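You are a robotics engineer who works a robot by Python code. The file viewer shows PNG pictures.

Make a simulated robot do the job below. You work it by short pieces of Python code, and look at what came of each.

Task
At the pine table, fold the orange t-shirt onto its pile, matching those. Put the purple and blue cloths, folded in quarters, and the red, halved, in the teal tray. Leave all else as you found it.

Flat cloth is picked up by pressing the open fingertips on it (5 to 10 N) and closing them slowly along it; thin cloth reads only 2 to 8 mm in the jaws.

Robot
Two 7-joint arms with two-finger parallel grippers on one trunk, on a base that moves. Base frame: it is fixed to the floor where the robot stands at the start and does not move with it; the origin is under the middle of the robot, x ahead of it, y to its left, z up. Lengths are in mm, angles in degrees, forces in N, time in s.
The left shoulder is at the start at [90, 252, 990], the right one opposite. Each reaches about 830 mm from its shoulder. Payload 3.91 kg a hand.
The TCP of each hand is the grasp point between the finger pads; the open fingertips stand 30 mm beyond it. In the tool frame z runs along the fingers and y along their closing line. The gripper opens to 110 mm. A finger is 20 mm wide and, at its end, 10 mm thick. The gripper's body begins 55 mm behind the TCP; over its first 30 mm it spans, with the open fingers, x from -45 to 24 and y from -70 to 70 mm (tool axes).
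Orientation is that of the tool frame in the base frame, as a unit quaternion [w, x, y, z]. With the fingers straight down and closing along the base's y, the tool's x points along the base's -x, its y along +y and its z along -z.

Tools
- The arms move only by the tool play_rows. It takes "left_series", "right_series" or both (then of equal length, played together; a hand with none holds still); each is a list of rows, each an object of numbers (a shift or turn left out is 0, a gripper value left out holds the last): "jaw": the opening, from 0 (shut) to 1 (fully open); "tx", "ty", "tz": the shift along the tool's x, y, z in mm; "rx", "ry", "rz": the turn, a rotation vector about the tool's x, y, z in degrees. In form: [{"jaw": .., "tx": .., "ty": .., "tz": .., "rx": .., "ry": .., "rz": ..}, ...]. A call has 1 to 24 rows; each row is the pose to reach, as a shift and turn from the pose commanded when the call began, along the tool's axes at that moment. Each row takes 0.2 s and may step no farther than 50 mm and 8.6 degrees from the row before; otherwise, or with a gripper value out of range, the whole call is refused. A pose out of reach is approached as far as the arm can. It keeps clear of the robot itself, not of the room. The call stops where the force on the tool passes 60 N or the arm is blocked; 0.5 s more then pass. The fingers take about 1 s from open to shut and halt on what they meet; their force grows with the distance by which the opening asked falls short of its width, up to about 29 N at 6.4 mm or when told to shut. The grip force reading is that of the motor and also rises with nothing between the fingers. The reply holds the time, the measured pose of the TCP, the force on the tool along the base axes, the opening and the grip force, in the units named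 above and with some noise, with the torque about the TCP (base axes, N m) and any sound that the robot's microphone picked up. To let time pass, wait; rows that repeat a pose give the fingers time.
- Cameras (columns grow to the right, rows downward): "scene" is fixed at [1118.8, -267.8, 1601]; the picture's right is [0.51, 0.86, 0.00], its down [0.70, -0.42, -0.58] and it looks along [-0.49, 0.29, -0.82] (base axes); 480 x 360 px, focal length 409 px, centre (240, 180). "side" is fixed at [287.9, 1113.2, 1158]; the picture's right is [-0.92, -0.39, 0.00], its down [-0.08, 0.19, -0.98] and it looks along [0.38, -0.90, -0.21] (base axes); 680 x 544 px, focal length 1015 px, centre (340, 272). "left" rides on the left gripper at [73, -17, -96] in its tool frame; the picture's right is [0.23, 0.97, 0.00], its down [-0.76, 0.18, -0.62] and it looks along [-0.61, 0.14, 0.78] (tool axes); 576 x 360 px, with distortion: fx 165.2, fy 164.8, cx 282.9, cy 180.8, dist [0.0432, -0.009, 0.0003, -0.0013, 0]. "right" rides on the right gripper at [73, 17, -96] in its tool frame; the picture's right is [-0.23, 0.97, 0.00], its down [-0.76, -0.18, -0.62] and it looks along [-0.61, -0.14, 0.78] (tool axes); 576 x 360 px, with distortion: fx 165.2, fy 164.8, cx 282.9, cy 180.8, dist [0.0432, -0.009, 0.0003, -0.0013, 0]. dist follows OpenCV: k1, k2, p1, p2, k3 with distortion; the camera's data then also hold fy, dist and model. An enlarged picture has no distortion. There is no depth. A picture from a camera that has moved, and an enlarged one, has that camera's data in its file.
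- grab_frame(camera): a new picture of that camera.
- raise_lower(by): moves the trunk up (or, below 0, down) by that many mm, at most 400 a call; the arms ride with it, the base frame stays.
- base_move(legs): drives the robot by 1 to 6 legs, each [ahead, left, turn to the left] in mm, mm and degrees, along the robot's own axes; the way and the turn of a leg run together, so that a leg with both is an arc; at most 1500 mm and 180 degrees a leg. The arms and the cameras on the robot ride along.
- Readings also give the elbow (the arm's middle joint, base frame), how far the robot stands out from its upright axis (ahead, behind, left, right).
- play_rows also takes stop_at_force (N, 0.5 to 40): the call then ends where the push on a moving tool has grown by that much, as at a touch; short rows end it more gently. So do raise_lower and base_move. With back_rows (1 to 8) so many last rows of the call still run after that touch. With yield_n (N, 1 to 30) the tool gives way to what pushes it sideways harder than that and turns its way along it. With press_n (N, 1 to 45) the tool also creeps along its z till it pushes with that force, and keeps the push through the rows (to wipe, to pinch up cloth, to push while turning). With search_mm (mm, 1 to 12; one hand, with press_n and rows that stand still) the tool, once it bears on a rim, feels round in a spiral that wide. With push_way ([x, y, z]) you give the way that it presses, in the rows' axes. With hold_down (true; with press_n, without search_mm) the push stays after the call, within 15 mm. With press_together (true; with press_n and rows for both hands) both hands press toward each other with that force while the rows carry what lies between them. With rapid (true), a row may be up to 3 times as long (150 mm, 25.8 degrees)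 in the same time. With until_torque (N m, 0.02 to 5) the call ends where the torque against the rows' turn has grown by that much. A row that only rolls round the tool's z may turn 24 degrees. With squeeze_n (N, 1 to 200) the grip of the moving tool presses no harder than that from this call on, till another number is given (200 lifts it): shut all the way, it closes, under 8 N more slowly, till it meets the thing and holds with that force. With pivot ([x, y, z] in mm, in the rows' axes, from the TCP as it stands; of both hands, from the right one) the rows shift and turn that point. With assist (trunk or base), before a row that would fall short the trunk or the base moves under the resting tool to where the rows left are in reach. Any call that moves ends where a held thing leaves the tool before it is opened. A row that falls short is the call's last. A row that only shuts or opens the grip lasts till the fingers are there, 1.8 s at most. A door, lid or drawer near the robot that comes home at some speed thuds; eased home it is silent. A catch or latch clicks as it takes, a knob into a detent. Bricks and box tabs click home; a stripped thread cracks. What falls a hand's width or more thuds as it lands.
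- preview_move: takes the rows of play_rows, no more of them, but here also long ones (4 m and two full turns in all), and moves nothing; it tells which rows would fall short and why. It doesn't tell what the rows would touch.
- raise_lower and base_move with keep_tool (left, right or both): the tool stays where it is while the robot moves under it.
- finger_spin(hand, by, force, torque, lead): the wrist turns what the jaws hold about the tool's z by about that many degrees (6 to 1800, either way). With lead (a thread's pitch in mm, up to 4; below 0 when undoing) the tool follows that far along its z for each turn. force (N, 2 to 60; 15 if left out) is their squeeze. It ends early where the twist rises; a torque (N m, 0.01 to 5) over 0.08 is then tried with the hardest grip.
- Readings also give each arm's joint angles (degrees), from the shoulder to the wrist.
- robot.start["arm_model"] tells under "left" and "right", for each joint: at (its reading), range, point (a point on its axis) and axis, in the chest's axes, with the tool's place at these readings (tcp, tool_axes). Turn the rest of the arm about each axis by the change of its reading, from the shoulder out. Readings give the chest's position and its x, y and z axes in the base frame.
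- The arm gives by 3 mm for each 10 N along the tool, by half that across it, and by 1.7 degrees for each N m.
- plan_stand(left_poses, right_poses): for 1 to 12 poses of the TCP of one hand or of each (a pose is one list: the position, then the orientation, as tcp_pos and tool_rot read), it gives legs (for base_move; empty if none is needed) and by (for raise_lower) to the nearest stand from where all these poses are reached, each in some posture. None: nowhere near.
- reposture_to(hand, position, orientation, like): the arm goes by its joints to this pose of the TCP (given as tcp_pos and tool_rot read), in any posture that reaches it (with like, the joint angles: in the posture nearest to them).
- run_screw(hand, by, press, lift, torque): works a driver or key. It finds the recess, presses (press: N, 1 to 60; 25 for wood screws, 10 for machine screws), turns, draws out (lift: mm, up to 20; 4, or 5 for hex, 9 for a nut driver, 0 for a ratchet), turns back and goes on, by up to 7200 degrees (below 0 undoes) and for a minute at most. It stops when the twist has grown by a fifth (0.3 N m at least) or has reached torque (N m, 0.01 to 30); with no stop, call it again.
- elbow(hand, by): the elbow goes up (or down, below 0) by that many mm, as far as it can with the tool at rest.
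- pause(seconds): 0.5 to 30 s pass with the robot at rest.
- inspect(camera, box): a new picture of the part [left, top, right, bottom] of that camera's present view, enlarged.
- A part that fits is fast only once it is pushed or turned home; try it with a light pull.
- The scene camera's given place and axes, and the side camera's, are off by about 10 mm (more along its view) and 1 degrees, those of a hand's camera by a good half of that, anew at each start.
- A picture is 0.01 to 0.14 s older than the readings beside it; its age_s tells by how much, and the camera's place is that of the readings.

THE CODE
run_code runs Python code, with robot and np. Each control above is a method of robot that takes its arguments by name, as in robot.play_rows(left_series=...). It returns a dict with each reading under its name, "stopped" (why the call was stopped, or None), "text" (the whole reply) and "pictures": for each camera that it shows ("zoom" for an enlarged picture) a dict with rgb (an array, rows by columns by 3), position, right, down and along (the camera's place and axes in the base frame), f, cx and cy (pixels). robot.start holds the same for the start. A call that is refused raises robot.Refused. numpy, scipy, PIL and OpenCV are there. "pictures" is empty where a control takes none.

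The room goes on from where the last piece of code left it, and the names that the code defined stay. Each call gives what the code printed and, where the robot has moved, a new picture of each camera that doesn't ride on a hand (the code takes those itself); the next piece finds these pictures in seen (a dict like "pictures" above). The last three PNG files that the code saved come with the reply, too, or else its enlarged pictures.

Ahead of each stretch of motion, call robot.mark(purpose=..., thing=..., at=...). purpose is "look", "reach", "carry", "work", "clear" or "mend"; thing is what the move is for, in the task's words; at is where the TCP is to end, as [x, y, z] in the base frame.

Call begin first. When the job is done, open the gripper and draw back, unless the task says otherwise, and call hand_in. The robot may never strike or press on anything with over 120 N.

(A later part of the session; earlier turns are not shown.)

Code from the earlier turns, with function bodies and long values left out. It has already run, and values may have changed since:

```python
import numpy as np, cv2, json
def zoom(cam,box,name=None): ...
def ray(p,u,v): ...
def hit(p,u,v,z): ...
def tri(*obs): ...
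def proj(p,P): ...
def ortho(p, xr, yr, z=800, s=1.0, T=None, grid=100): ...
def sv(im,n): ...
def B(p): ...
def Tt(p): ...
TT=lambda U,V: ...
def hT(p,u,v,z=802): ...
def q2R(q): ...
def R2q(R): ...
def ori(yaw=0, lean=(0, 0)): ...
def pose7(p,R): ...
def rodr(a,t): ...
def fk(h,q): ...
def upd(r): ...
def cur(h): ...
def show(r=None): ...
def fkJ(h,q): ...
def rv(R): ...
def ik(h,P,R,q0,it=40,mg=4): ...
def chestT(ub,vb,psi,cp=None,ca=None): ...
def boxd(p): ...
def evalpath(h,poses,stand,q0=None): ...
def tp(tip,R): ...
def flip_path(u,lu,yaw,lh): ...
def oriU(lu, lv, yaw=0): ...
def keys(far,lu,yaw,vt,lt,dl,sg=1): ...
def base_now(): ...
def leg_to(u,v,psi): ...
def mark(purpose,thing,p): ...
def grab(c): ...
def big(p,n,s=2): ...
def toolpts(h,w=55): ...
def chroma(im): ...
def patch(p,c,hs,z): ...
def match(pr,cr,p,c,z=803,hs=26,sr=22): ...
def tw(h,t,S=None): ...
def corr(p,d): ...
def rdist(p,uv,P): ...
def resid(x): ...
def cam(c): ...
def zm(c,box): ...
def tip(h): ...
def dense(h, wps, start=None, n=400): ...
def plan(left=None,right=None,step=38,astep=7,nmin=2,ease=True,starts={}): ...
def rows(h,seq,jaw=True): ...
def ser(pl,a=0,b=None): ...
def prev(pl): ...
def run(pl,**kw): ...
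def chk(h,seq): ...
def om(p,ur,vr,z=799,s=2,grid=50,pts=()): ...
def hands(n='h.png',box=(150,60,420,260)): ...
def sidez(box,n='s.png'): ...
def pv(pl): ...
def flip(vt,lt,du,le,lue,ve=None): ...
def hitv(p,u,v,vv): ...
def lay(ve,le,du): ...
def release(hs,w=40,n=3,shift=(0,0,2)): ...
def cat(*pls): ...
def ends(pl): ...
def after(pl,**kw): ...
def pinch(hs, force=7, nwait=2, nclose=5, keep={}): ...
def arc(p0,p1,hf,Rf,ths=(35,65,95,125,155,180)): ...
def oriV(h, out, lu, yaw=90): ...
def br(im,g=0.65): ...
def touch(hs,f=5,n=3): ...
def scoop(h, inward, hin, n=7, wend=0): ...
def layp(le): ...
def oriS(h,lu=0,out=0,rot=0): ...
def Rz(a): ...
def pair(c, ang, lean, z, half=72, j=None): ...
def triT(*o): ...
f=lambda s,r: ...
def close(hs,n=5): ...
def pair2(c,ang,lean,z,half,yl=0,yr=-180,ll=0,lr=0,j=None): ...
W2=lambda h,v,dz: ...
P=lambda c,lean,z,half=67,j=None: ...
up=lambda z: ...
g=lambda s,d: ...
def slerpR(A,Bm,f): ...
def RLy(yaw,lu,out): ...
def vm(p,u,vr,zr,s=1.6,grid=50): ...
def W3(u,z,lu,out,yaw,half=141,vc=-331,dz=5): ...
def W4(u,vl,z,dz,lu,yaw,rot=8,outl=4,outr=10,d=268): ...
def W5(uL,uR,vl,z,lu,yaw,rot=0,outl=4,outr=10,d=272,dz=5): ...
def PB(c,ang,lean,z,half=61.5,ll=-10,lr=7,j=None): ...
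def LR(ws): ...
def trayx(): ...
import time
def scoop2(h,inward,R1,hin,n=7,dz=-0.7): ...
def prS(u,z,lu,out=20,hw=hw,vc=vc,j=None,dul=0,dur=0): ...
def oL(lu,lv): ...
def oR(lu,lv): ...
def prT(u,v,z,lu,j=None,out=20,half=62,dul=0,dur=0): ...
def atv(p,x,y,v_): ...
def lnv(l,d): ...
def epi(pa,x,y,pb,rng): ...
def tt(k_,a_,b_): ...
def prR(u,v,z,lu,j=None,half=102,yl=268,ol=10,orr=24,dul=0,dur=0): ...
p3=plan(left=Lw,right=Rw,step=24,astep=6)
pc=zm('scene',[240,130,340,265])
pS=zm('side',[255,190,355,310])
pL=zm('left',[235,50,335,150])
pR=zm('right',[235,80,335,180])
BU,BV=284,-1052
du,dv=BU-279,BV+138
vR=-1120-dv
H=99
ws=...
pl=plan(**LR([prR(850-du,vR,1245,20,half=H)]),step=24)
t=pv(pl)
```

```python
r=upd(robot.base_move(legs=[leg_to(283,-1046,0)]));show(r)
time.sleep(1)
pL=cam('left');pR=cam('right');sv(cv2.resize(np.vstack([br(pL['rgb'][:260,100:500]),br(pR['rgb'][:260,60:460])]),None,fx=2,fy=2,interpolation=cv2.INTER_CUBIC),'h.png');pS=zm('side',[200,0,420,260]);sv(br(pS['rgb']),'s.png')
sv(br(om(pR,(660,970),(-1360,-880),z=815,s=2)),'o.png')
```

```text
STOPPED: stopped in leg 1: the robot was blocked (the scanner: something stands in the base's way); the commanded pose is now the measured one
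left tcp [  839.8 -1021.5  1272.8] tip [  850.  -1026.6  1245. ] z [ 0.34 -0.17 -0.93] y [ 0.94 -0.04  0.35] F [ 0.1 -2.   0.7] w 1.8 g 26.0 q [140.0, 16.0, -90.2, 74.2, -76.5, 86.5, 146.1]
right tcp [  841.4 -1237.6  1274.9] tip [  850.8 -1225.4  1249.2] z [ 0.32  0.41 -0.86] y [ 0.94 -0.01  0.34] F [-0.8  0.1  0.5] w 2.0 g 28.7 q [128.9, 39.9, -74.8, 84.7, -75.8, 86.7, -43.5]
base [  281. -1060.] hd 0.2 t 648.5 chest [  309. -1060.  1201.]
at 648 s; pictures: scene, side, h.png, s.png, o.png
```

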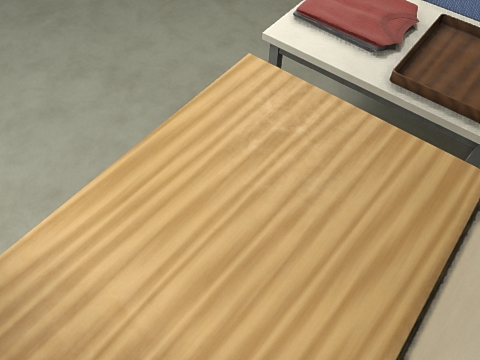

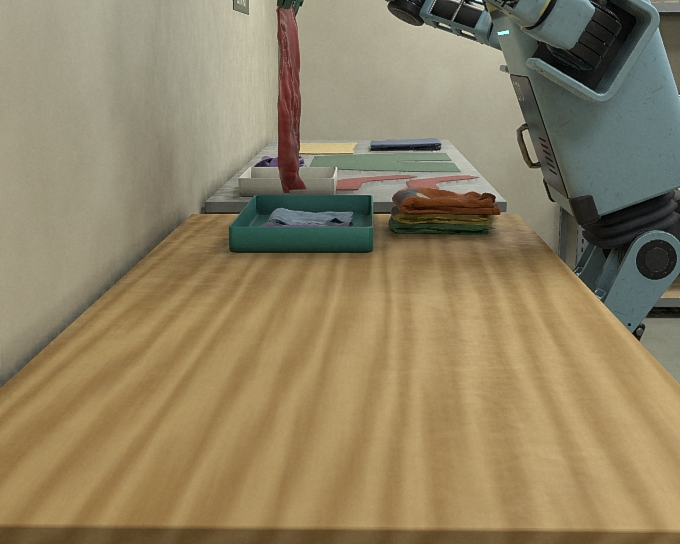

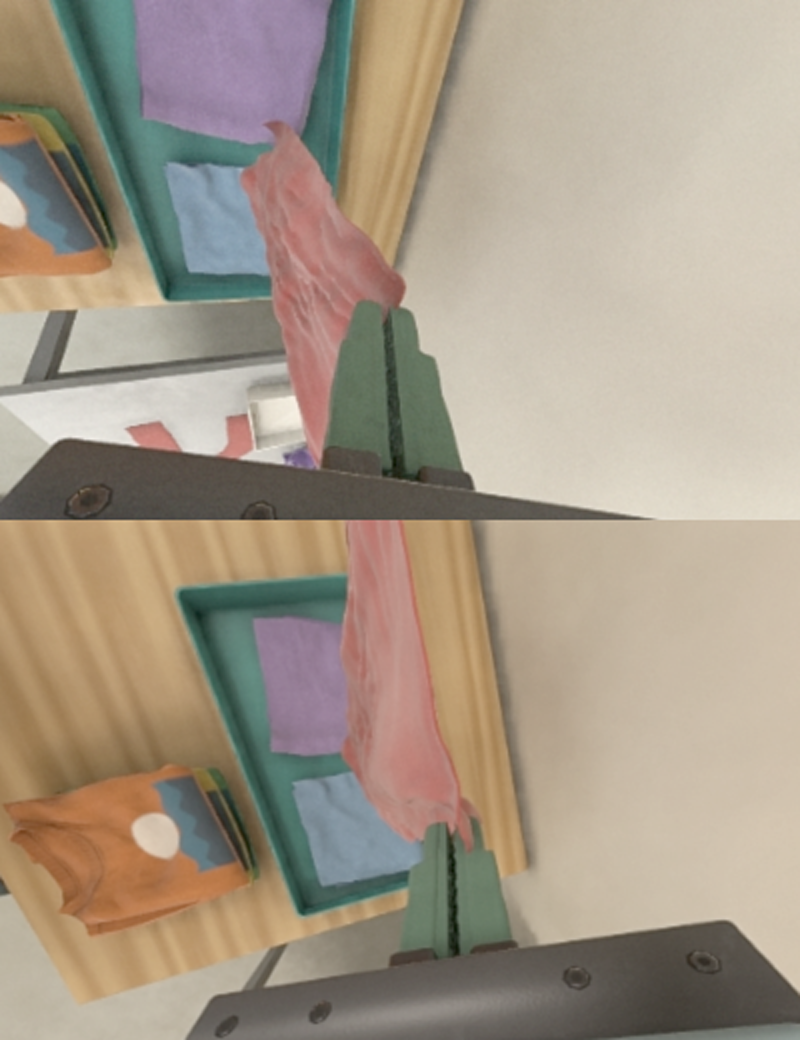

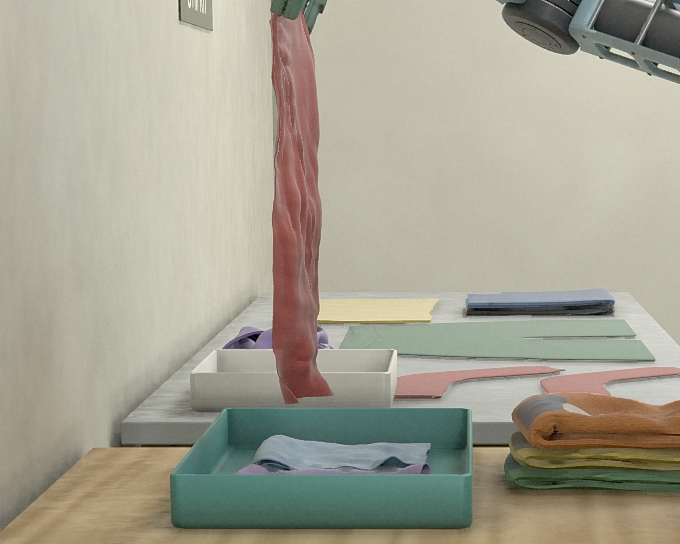

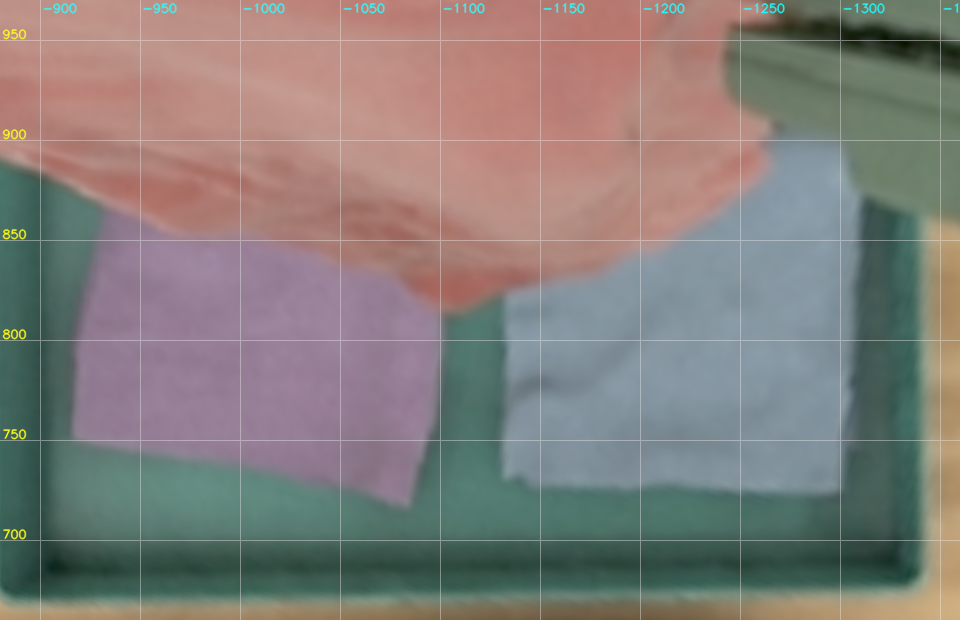

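```python
vR=-1120
ws=[prR(u,vR,z,lu,half=H) for u,z,lu in((905,1218,23),(918,1184,24),(896,1164,22),(852,1140,18),(785,1103,13),(722,1060,8),(695,1018,4),(688,995,2))]
pl=plan(**LR(ws),step=19)
t=pv(pl);print(t)
if 'every row' in t[1]:
    mark('work','red cloth',(688,vR,995))
    run(pl);show()
    pL=cam('left');pR=cam('right');sv(cv2.resize(np.vstack([br(pL['rgb'][:260,130:530]),br(pR['rgb'][:260,130:530])]),None,fx=2,fy=2,interpolation=cv2.INTER_CUBIC),'h.png');pS=zm('side',[225,110,405,260]);sv(br(pS['rgb']),'s.png')
    sv(np.hstack([br(om(pR,(660,970),(-1340,-900),z=824,s=1.6)),br(om(pL,(660,970),(-1340,-900),z=820,s=1.6))]),'o.png')
```

```text
(22, 'every row is in reach')
left tcp [  686.7 -1015.7  1024.6] tip [  687.8 -1021.    995.1] z [ 0.04 -0.18 -0.98] y [ 1.   -0.04  0.04] F [ 0.1 -2.   0.5] w 1.8 g 26.6 q [132.6, 24.8, -111.4, 115.3, -77.2, 61.0, 172.3]
right tcp [  687.6 -1231.2  1027.6] tip [  688.6 -1218.9  1000.3] z [ 0.04  0.41 -0.91] y [1.   0.   0.04] F [-0.2  0.5  1. ] w 2.0 g 29.2 q [107.2, 58.1, -85.0, 124.5, -82.0, 69.8, -25.2]
base [  281. -1059.] hd 0.2 t 653.3 chest [  309. -1060.  1201.]
at 654 s; pictures: scene, side, h.png, s.png, o.png
```

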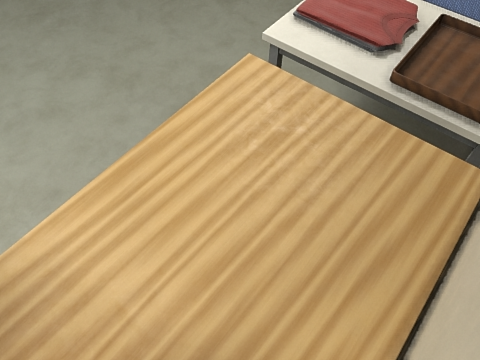

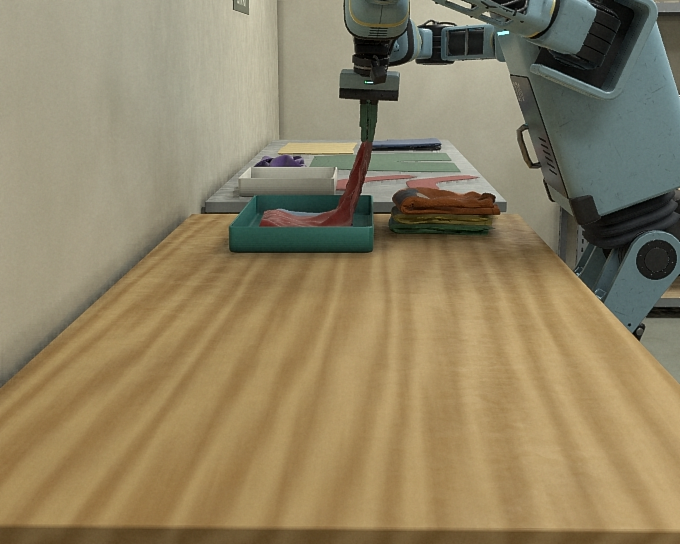

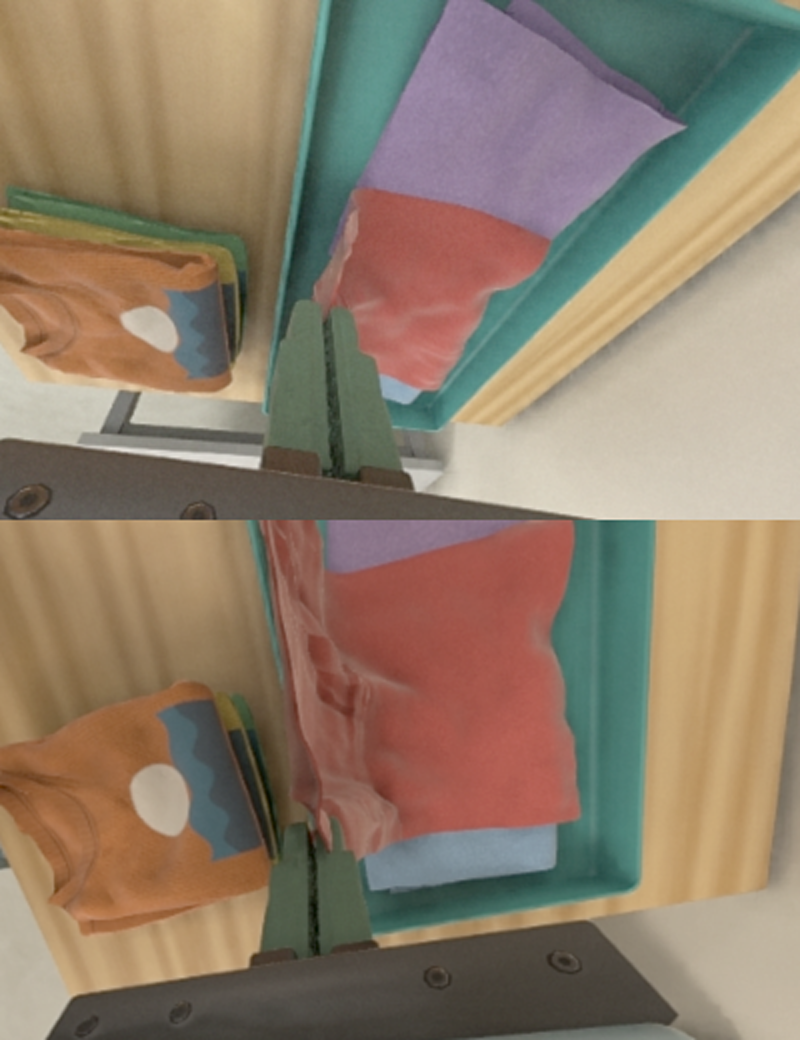

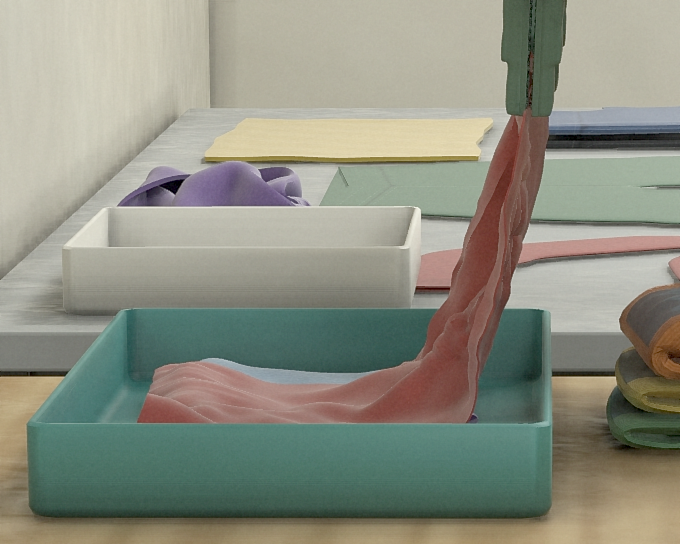

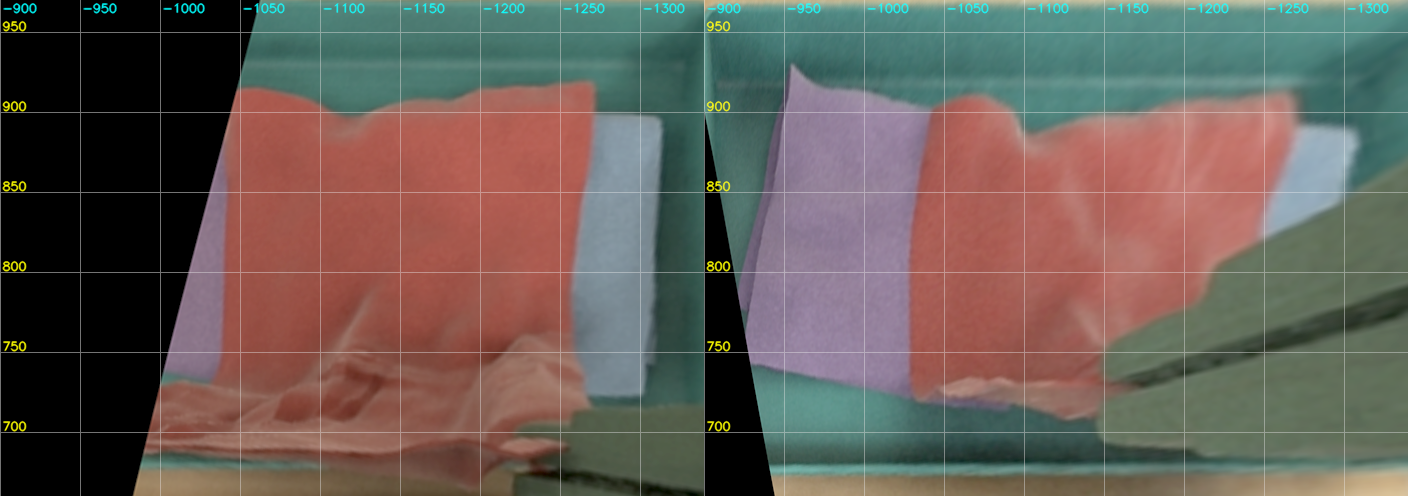

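```python
a_=zm('left',[350,85,430,165]);b_=zm('right',[350,0,450,90]);pS=zm('side',[250,190,330,240])
sv(cv2.resize(np.hstack([br(a_['rgb']),br(b_['rgb'])]),None,fx=1.3,fy=1.3,interpolation=cv2.INTER_CUBIC),'h.png');sv(br(pS['rgb']),'s.png')
```

```text
at 654 s; pictures: h.png, s.png
```

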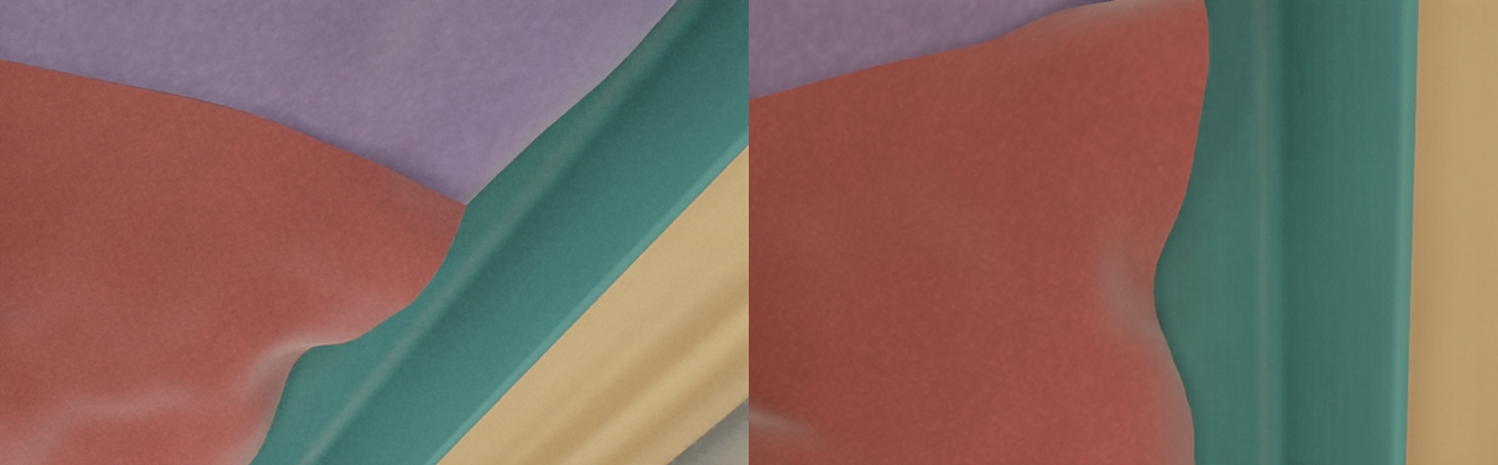

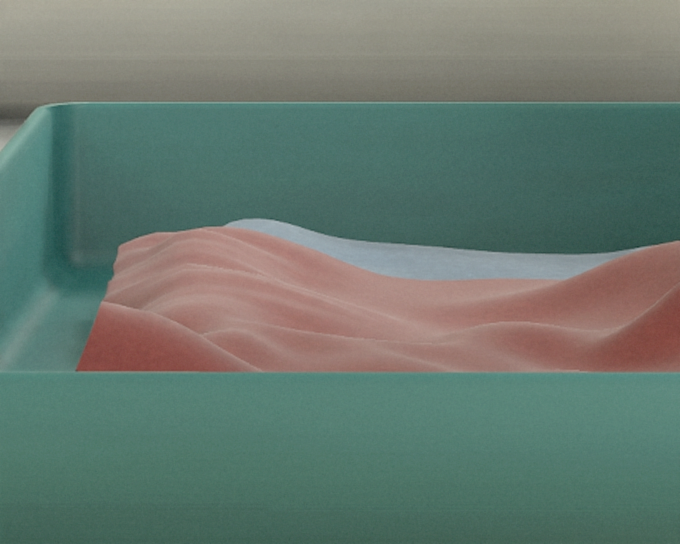

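```python
ws=[prR(745,-1127,976,0,half=H),prR(810,-1136,945,-4,half=H),prR(860,-1141,895,-8,half=H),prR(882,-1142,853,-10,half=H)]
pl=plan(**LR(ws),step=24)
t=pv(pl);print(t)
if 'every row' in t[1]:
    mark('work','red cloth',(886,-1142,840))
    run(pl);show()
    pL=cam('left');pR=cam('right');sv(cv2.resize(np.vstack([br(pL['rgb'][:260,80:480]),br(pR['rgb'][:260,80:480])]),None,fx=2,fy=2,interpolation=cv2.INTER_CUBIC),'h.png');pS=zm('side',[225,140,385,260]);sv(br(pS['rgb']),'s.png')
    sv(np.hstack([br(om(pR,(680,970),(-1320,-980),z=828,s=2)),br(om(pL,(680,970),(-1320,-980),z=822,s=2))]),'o.png')
```

```text
(12, 'every row is in reach')
left tcp [  886.6 -1037.2   881.4] tip [  881.4 -1042.3   852.3] z [-0.17 -0.17 -0.97] y [ 0.98 -0.03 -0.17] F [ 0.1 -1.7  0.9] w 1.8 g 26.3 q [102.1, -6.5, -107.9, 25.6, -64.2, 79.1, 117.7]
right tcp [  885.5 -1254.2   884.6] tip [  880.8 -1242.1   857.6] z [-0.16  0.4  -0.9 ] y [ 0.98 -0.01 -0.18] F [-0.4 -0.   1. ] w 2.0 g 28.9 q [95.9, 26.6, -86.9, 51.3, -71.9, 78.6, -67.3]
base [  281. -1060.] hd 0.2 t 657.1 chest [  309. -1060.  1201.]
at 657 s; pictures: scene, side, h.png, s.png, o.png
```

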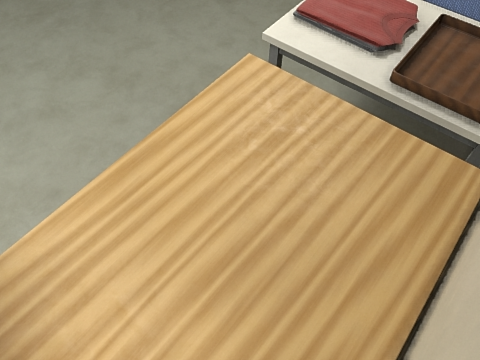

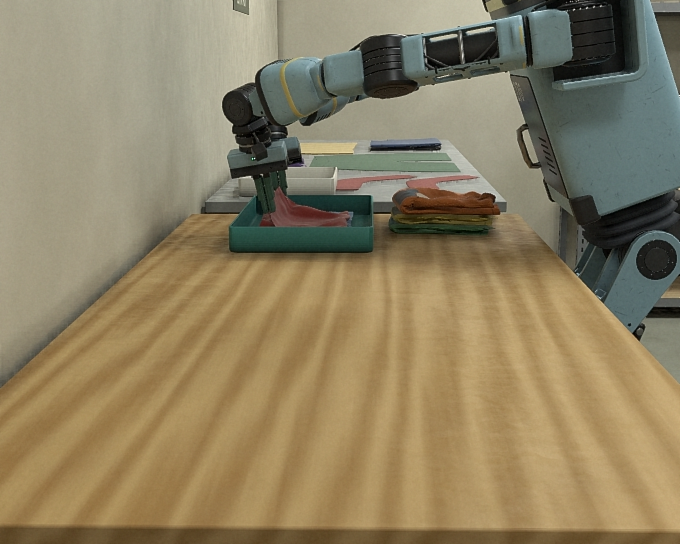

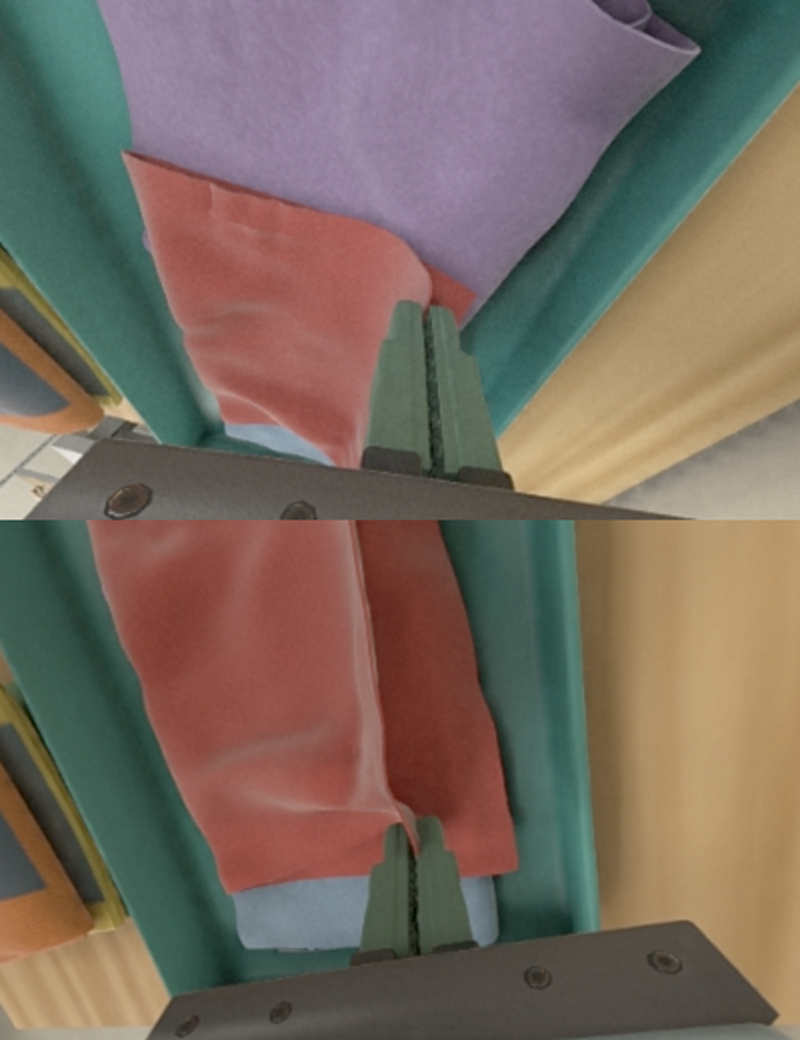

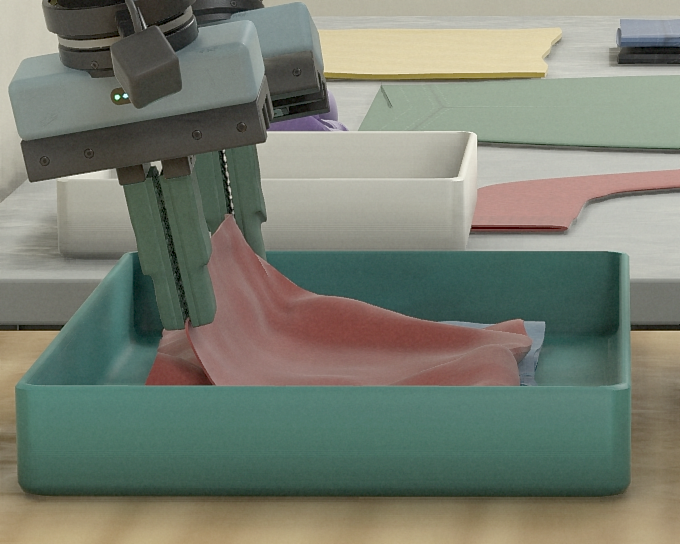

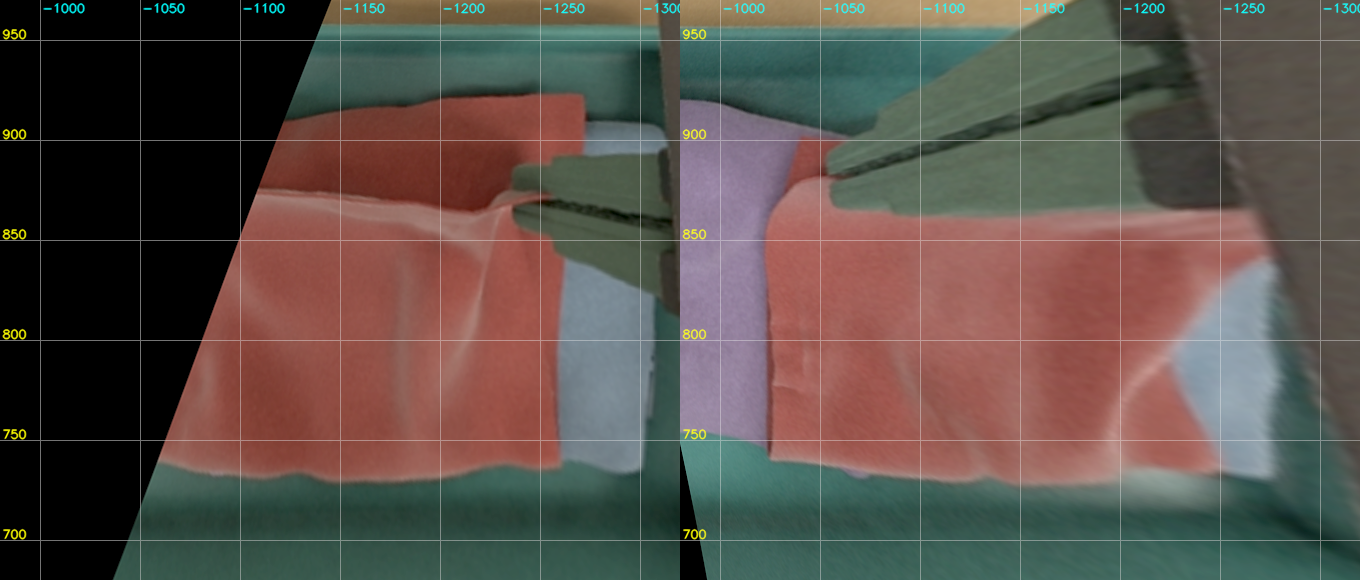

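```python
def two(ul,zl,ll,ur,zr,lr,j=None,vl=-1041,vr=-1240): return ((ul,vl,zl),RLy(268,ll,10),j),((ur,vr,zr),oriS('right',lr,24),j)
pl=plan(**LR([two(884,834,-10,896,848,-18)]),step=8,astep=3,ease=False)
pl=after(pl,**LR([two(885,834,-10,897,848,-18,j=16)]),nmin=3,ease=False)
pl=after(pl,**LR([two(903,840,-4,914,854,-15,j=16),two(910,875,3,926,888,-6,j=20,vl=-1036,vr=-1245),two(880,960,10,895,975,6,j=30,vl=-1020,vr=-1235)]),step=18)
t=pv(pl);print(t)
if 'every row' in t[1]:
    mark('clear','red cloth',(885,-1130,965))
    run(pl);show()
    pL=cam('left');pR=cam('right');sv(cv2.resize(np.vstack([br(pL['rgb'][:260,80:480]),br(pR['rgb'][:260,80:480])]),None,fx=2,fy=2,interpolation=cv2.INTER_CUBIC),'h.png');pS=zm('side',[225,160,385,260]);sv(br(pS['rgb']),'s.png')
    sv(np.hstack([br(om(pR,(680,970),(-1320,-980),z=832,s=2)),br(om(pL,(680,970),(-1320,-980),z=824,s=2))]),'o.png');print(trayx())
```

```text
(16, 'right hand would fall short: row 3, 4, 5, 6, 7, 8 (row 3: the arm is stretched; short by 4.0 mm and 1.0 degrees; another posture of the arm reaches the last pose; with assist the robot looks for a place from which the rows are in ')
at 657 s; pictures: scene, side
```

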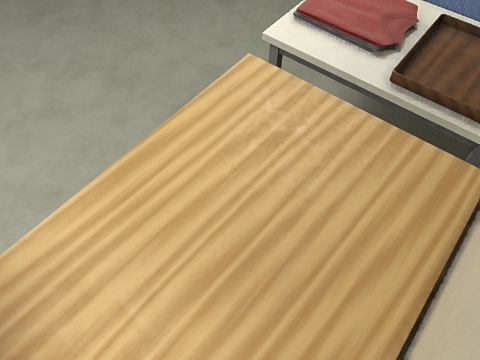

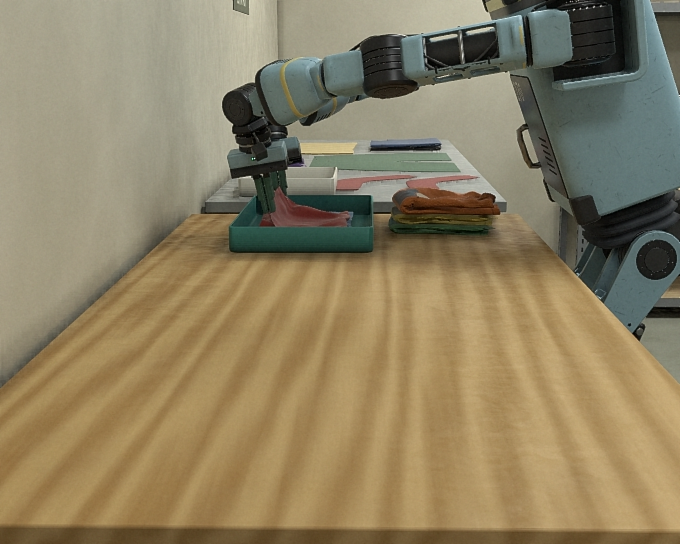

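```python
pl=plan(**LR([two(884,834,-8,896,848,-12)]),step=8,astep=3,ease=False)
pl=after(pl,**LR([two(885,834,-8,897,848,-12,j=16)]),nmin=3,ease=False)
pl=after(pl,**LR([two(903,840,-3,915,853,-8,j=16),two(910,875,3,926,888,-3,j=20,vl=-1036,vr=-1245),two(880,960,10,895,975,6,j=30,vl=-1020,vr=-1235)]),step=18)
t=pv(pl);print(t)
if 'every row' in t[1]:
    mark('clear','red cloth',(885,-1130,965))
    run(pl);show()
    pL=cam('left');pR=cam('right');sv(cv2.resize(np.vstack([br(pL['rgb'][:260,80:480]),br(pR['rgb'][:260,80:480])]),None,fx=2,fy=2,interpolation=cv2.INTER_CUBIC),'h.png');pS=zm('side',[225,160,385,260]);sv(br(pS['rgb']),'s.png')
    sv(np.hstack([br(om(pR,(680,970),(-1320,-980),z=832,s=2)),br(om(pL,(680,970),(-1320,-980),z=824,s=2))]),'o.png');print(trayx())
```

```text
(16, 'every row is in reach')
left tcp [  875.2 -1014.    989. ] tip [  880.2 -1019.2   959.9] z [ 0.17 -0.17 -0.97] y [ 0.98 -0.03  0.18] F [ 0.3 -1.2  0.2] w 30.0 g 0.0 q [122.3, 14.2, -113.8, 74.8, -75.3, 59.7, 143.8]
right tcp [  893.  -1247.5  1002.1] tip [  895.8 -1235.3   974.8] z [ 0.09  0.41 -0.91] y [0.99 0.   0.1 ] F [-0.6 -0.7  1. ] w 29.2 g 0.0 q [105.3, 36.8, -84.9, 74.0, -78.1, 72.2, -56.5]
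base [  281. -1060.] hd 0.2 t 661.5 chest [  309. -1061.  1202.]
(np.int64(231), np.int64(371), np.int64(252), np.int64(372))
at 662 s; pictures: scene, side, h.png, s.png, o.png
```

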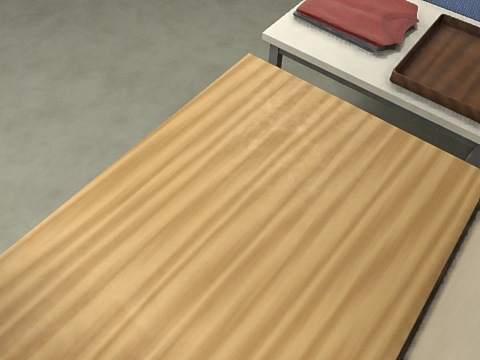

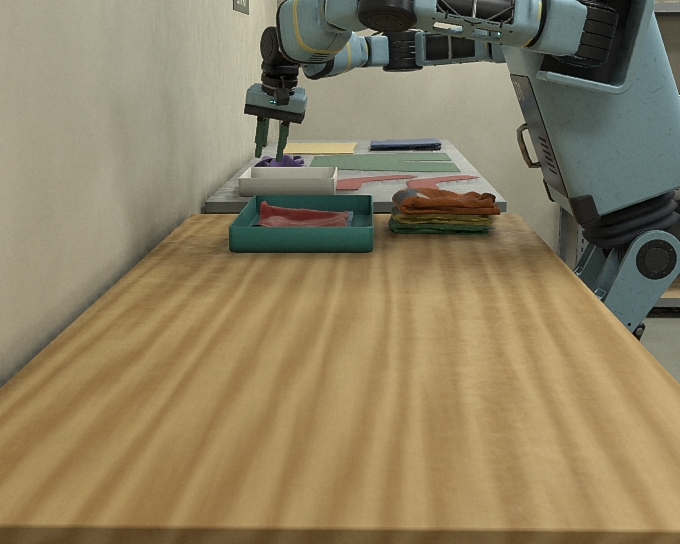

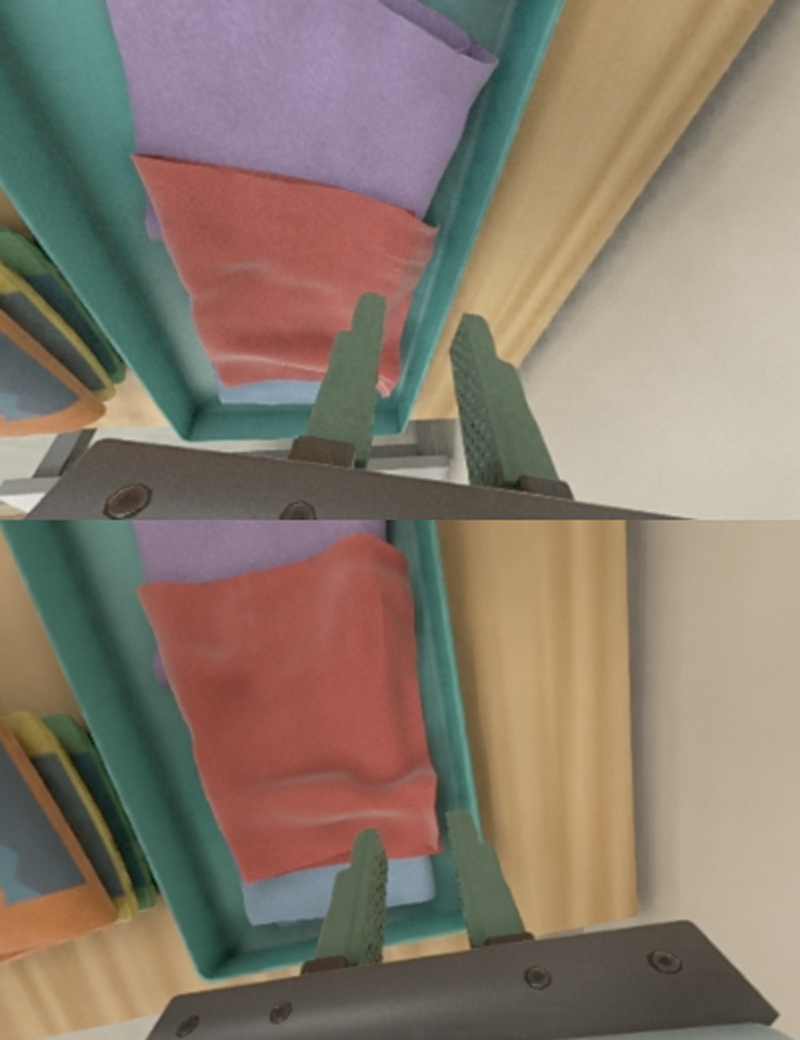

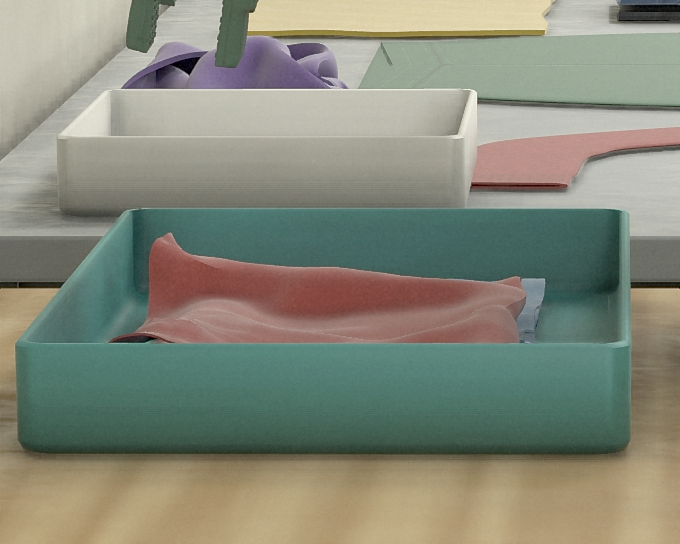

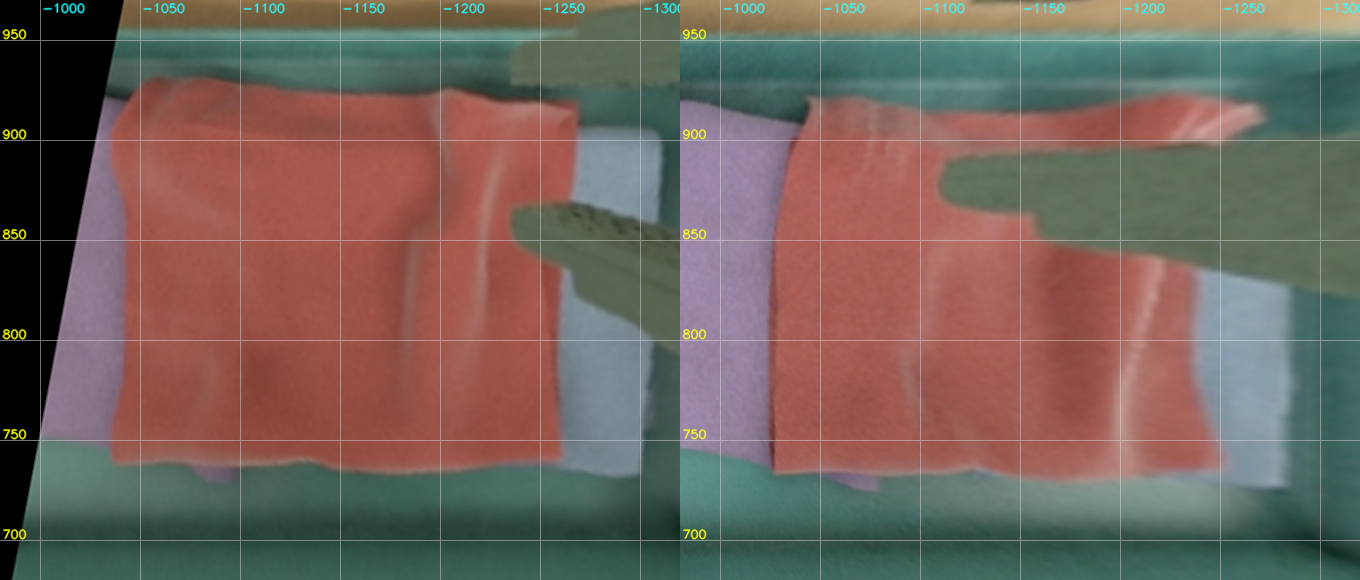

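```python
b_=zm('right',[180,110,330,215]);a_=zm('left',[170,130,300,215]);pS=zm('side',[250,185,360,235])
sv(cv2.resize(np.hstack([br(a_['rgb']),br(b_['rgb'])]),None,fx=1.3,fy=1.3,interpolation=cv2.INTER_CUBIC),'h.png');sv(cv2.resize(br(pS['rgb']),None,fx=1.5,fy=1.5,interpolation=cv2.INTER_CUBIC),'s.png')
```

```text
at 662 s; pictures: h.png, s.png
```

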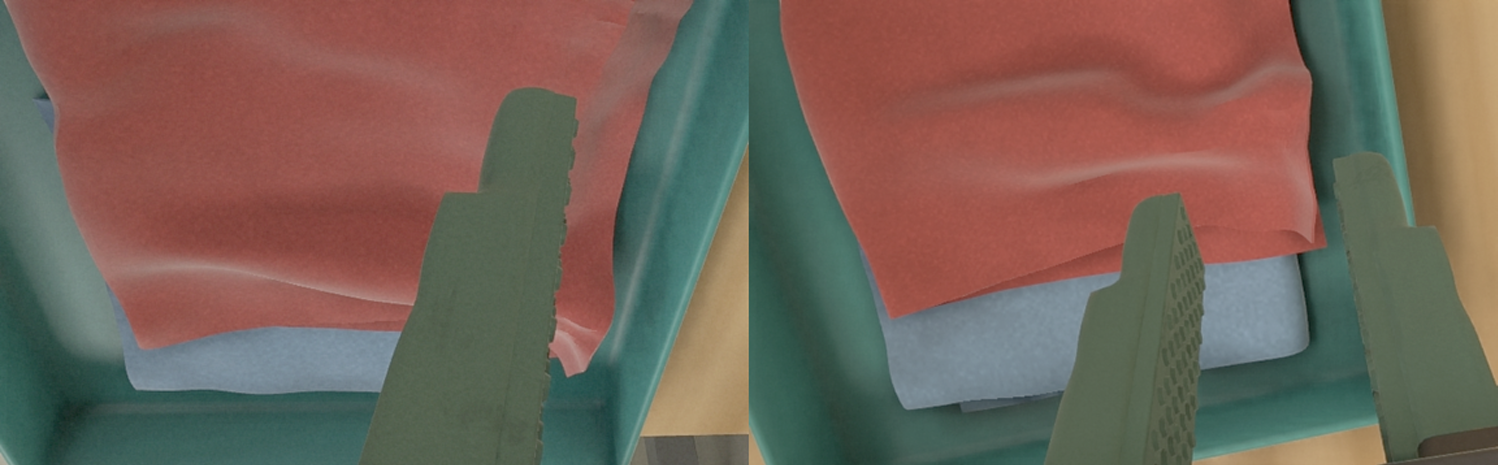

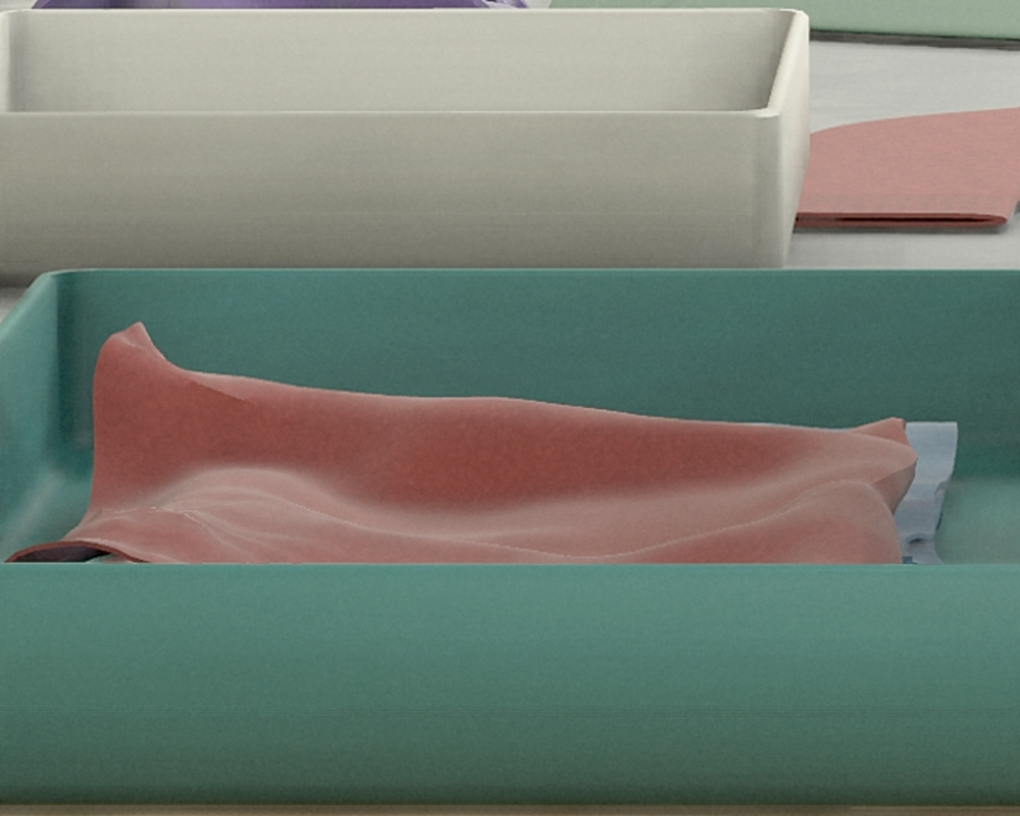

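```python
for x,y in((135,325),(200,373),(350,395),(500,398),(700,420),(860,432)): print('crest',atv(pS,x/1.5,y/1.5,-1235),atv(pS,x/1.5,y/1.5,-1215))
for x,y in((240,468),(400,508),(600,500),(800,470)): print('front',atv(pS,x/1.5,y/1.5,-1180),atv(pS,x/1.5,y/1.5,-1195))
k=1.3
print('corner',triT((pS,138/1.5,323/1.5),(b_,(1312-749)/k,243/k)),'foldcorner',triT((pS,900/1.5,419/1.5),(b_,(891-749)/k,318/k)),'blue',triT((pS,957/1.5,422/1.5),(b_,(905-749)/k,408/k)))
for x,y in((1050,180),(1150,160),(1230,160)):print('ridge',hT(b_,(x-749)/k,y/k,845))
```

```text
crest [  911. -1235.   839.] [  908. -1215.   842.]
crest [  896. -1235.   828.] [  893. -1215.   831.]
crest [  860. -1235.   823.] [  859. -1215.   826.]
crest [  825. -1235.   822.] [  824. -1215.   825.]
crest [  778. -1235.   817.] [  777. -1215.   821.]
crest [  741. -1235.   815.] [  740. -1215.   818.]
front [  881. -1180.   814.] [  882. -1195.   812.]
front [  844. -1180.   805.] [  845. -1195.   803.]
front [  798. -1180.   807.] [  799. -1195.   805.]
front [  753. -1180.   815.] [  753. -1195.   812.]
corner (array([  914., -1266.,   835.]), [0.5, 0.5]) foldcorner (array([  732., -1264.,   814.]), [0.5, 0.5]) blue (array([  720., -1307.,   806.]), [0.0, 0.0])
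ridge [  822. -1221.   845.]
ridge [  861. -1222.   845.]
ridge [  890. -1228.   845.]
at 662 s; pictures: none, as the robot has not moved
```

```python
Rs=oriS('right',7,10)
Rw=[((866,-1190,890),oriS('right',7,16),56),((857,-1180,842),Rs,60),((857,-1196,831),Rs,60),((857,-1262,831),Rs,60),((850,-1280,865),Rs,60),((830,-1285,950),oriS('right',8,18),60)]
Lw=[((800,-950,1010),RLy(255,10,10),50),((690,-860,1060),RLy(235,10,10),60)]
pl=plan(left=Lw,right=Rw,step=17)
t=pv(pl);print(t)
if 'every row' in t[1]:
    mark('work','red cloth',(857,-1262,831))
    run(pl);show()
    pR=cam('right');sv(cv2.resize(br(pR['rgb'][:260,80:480]),None,fx=2,fy=2,interpolation=cv2.INTER_CUBIC),'h.png');pS=zm('side',[250,185,360,235]);sv(cv2.resize(br(pS['rgb']),None,fx=1.5,fy=1.5,interpolation=cv2.INTER_CUBIC),'s.png')
    sv(br(om(pR,(680,970),(-1340,-1000),z=826,s=2.4)),'o.png');print(trayx())
```

```text
(25, 'every row is in reach')
left tcp [ 685.9 -853.9 1088.5] tip [ 691.1 -859.1 1059.4] z [ 0.17 -0.18 -0.97] y [ 0.79 -0.56  0.24] F [ 0.2 -1.1  0.5] w 60.0 g 0.1 q [144.5, 55.3, -113.9, 127.9, -77.7, 69.5, 122.8]
right tcp [  826.4 -1293.3   979.4] tip [  830.4 -1284.4   951.1] z [ 0.13  0.3  -0.94] y [ 0.99 -0.    0.14] F [-0.4 -0.5  1.1] w 60.4 g 0.0 q [107.2, 50.2, -91.6, 95.6, -85.5, 68.3, -47.1]
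base [  281. -1060.] hd 0.2 t 667.4 chest [  309. -1060.  1201.]
(np.int64(231), np.int64(372), np.int64(252), np.int64(371))
at 667 s; pictures: scene, side, h.png, s.png, o.png
```

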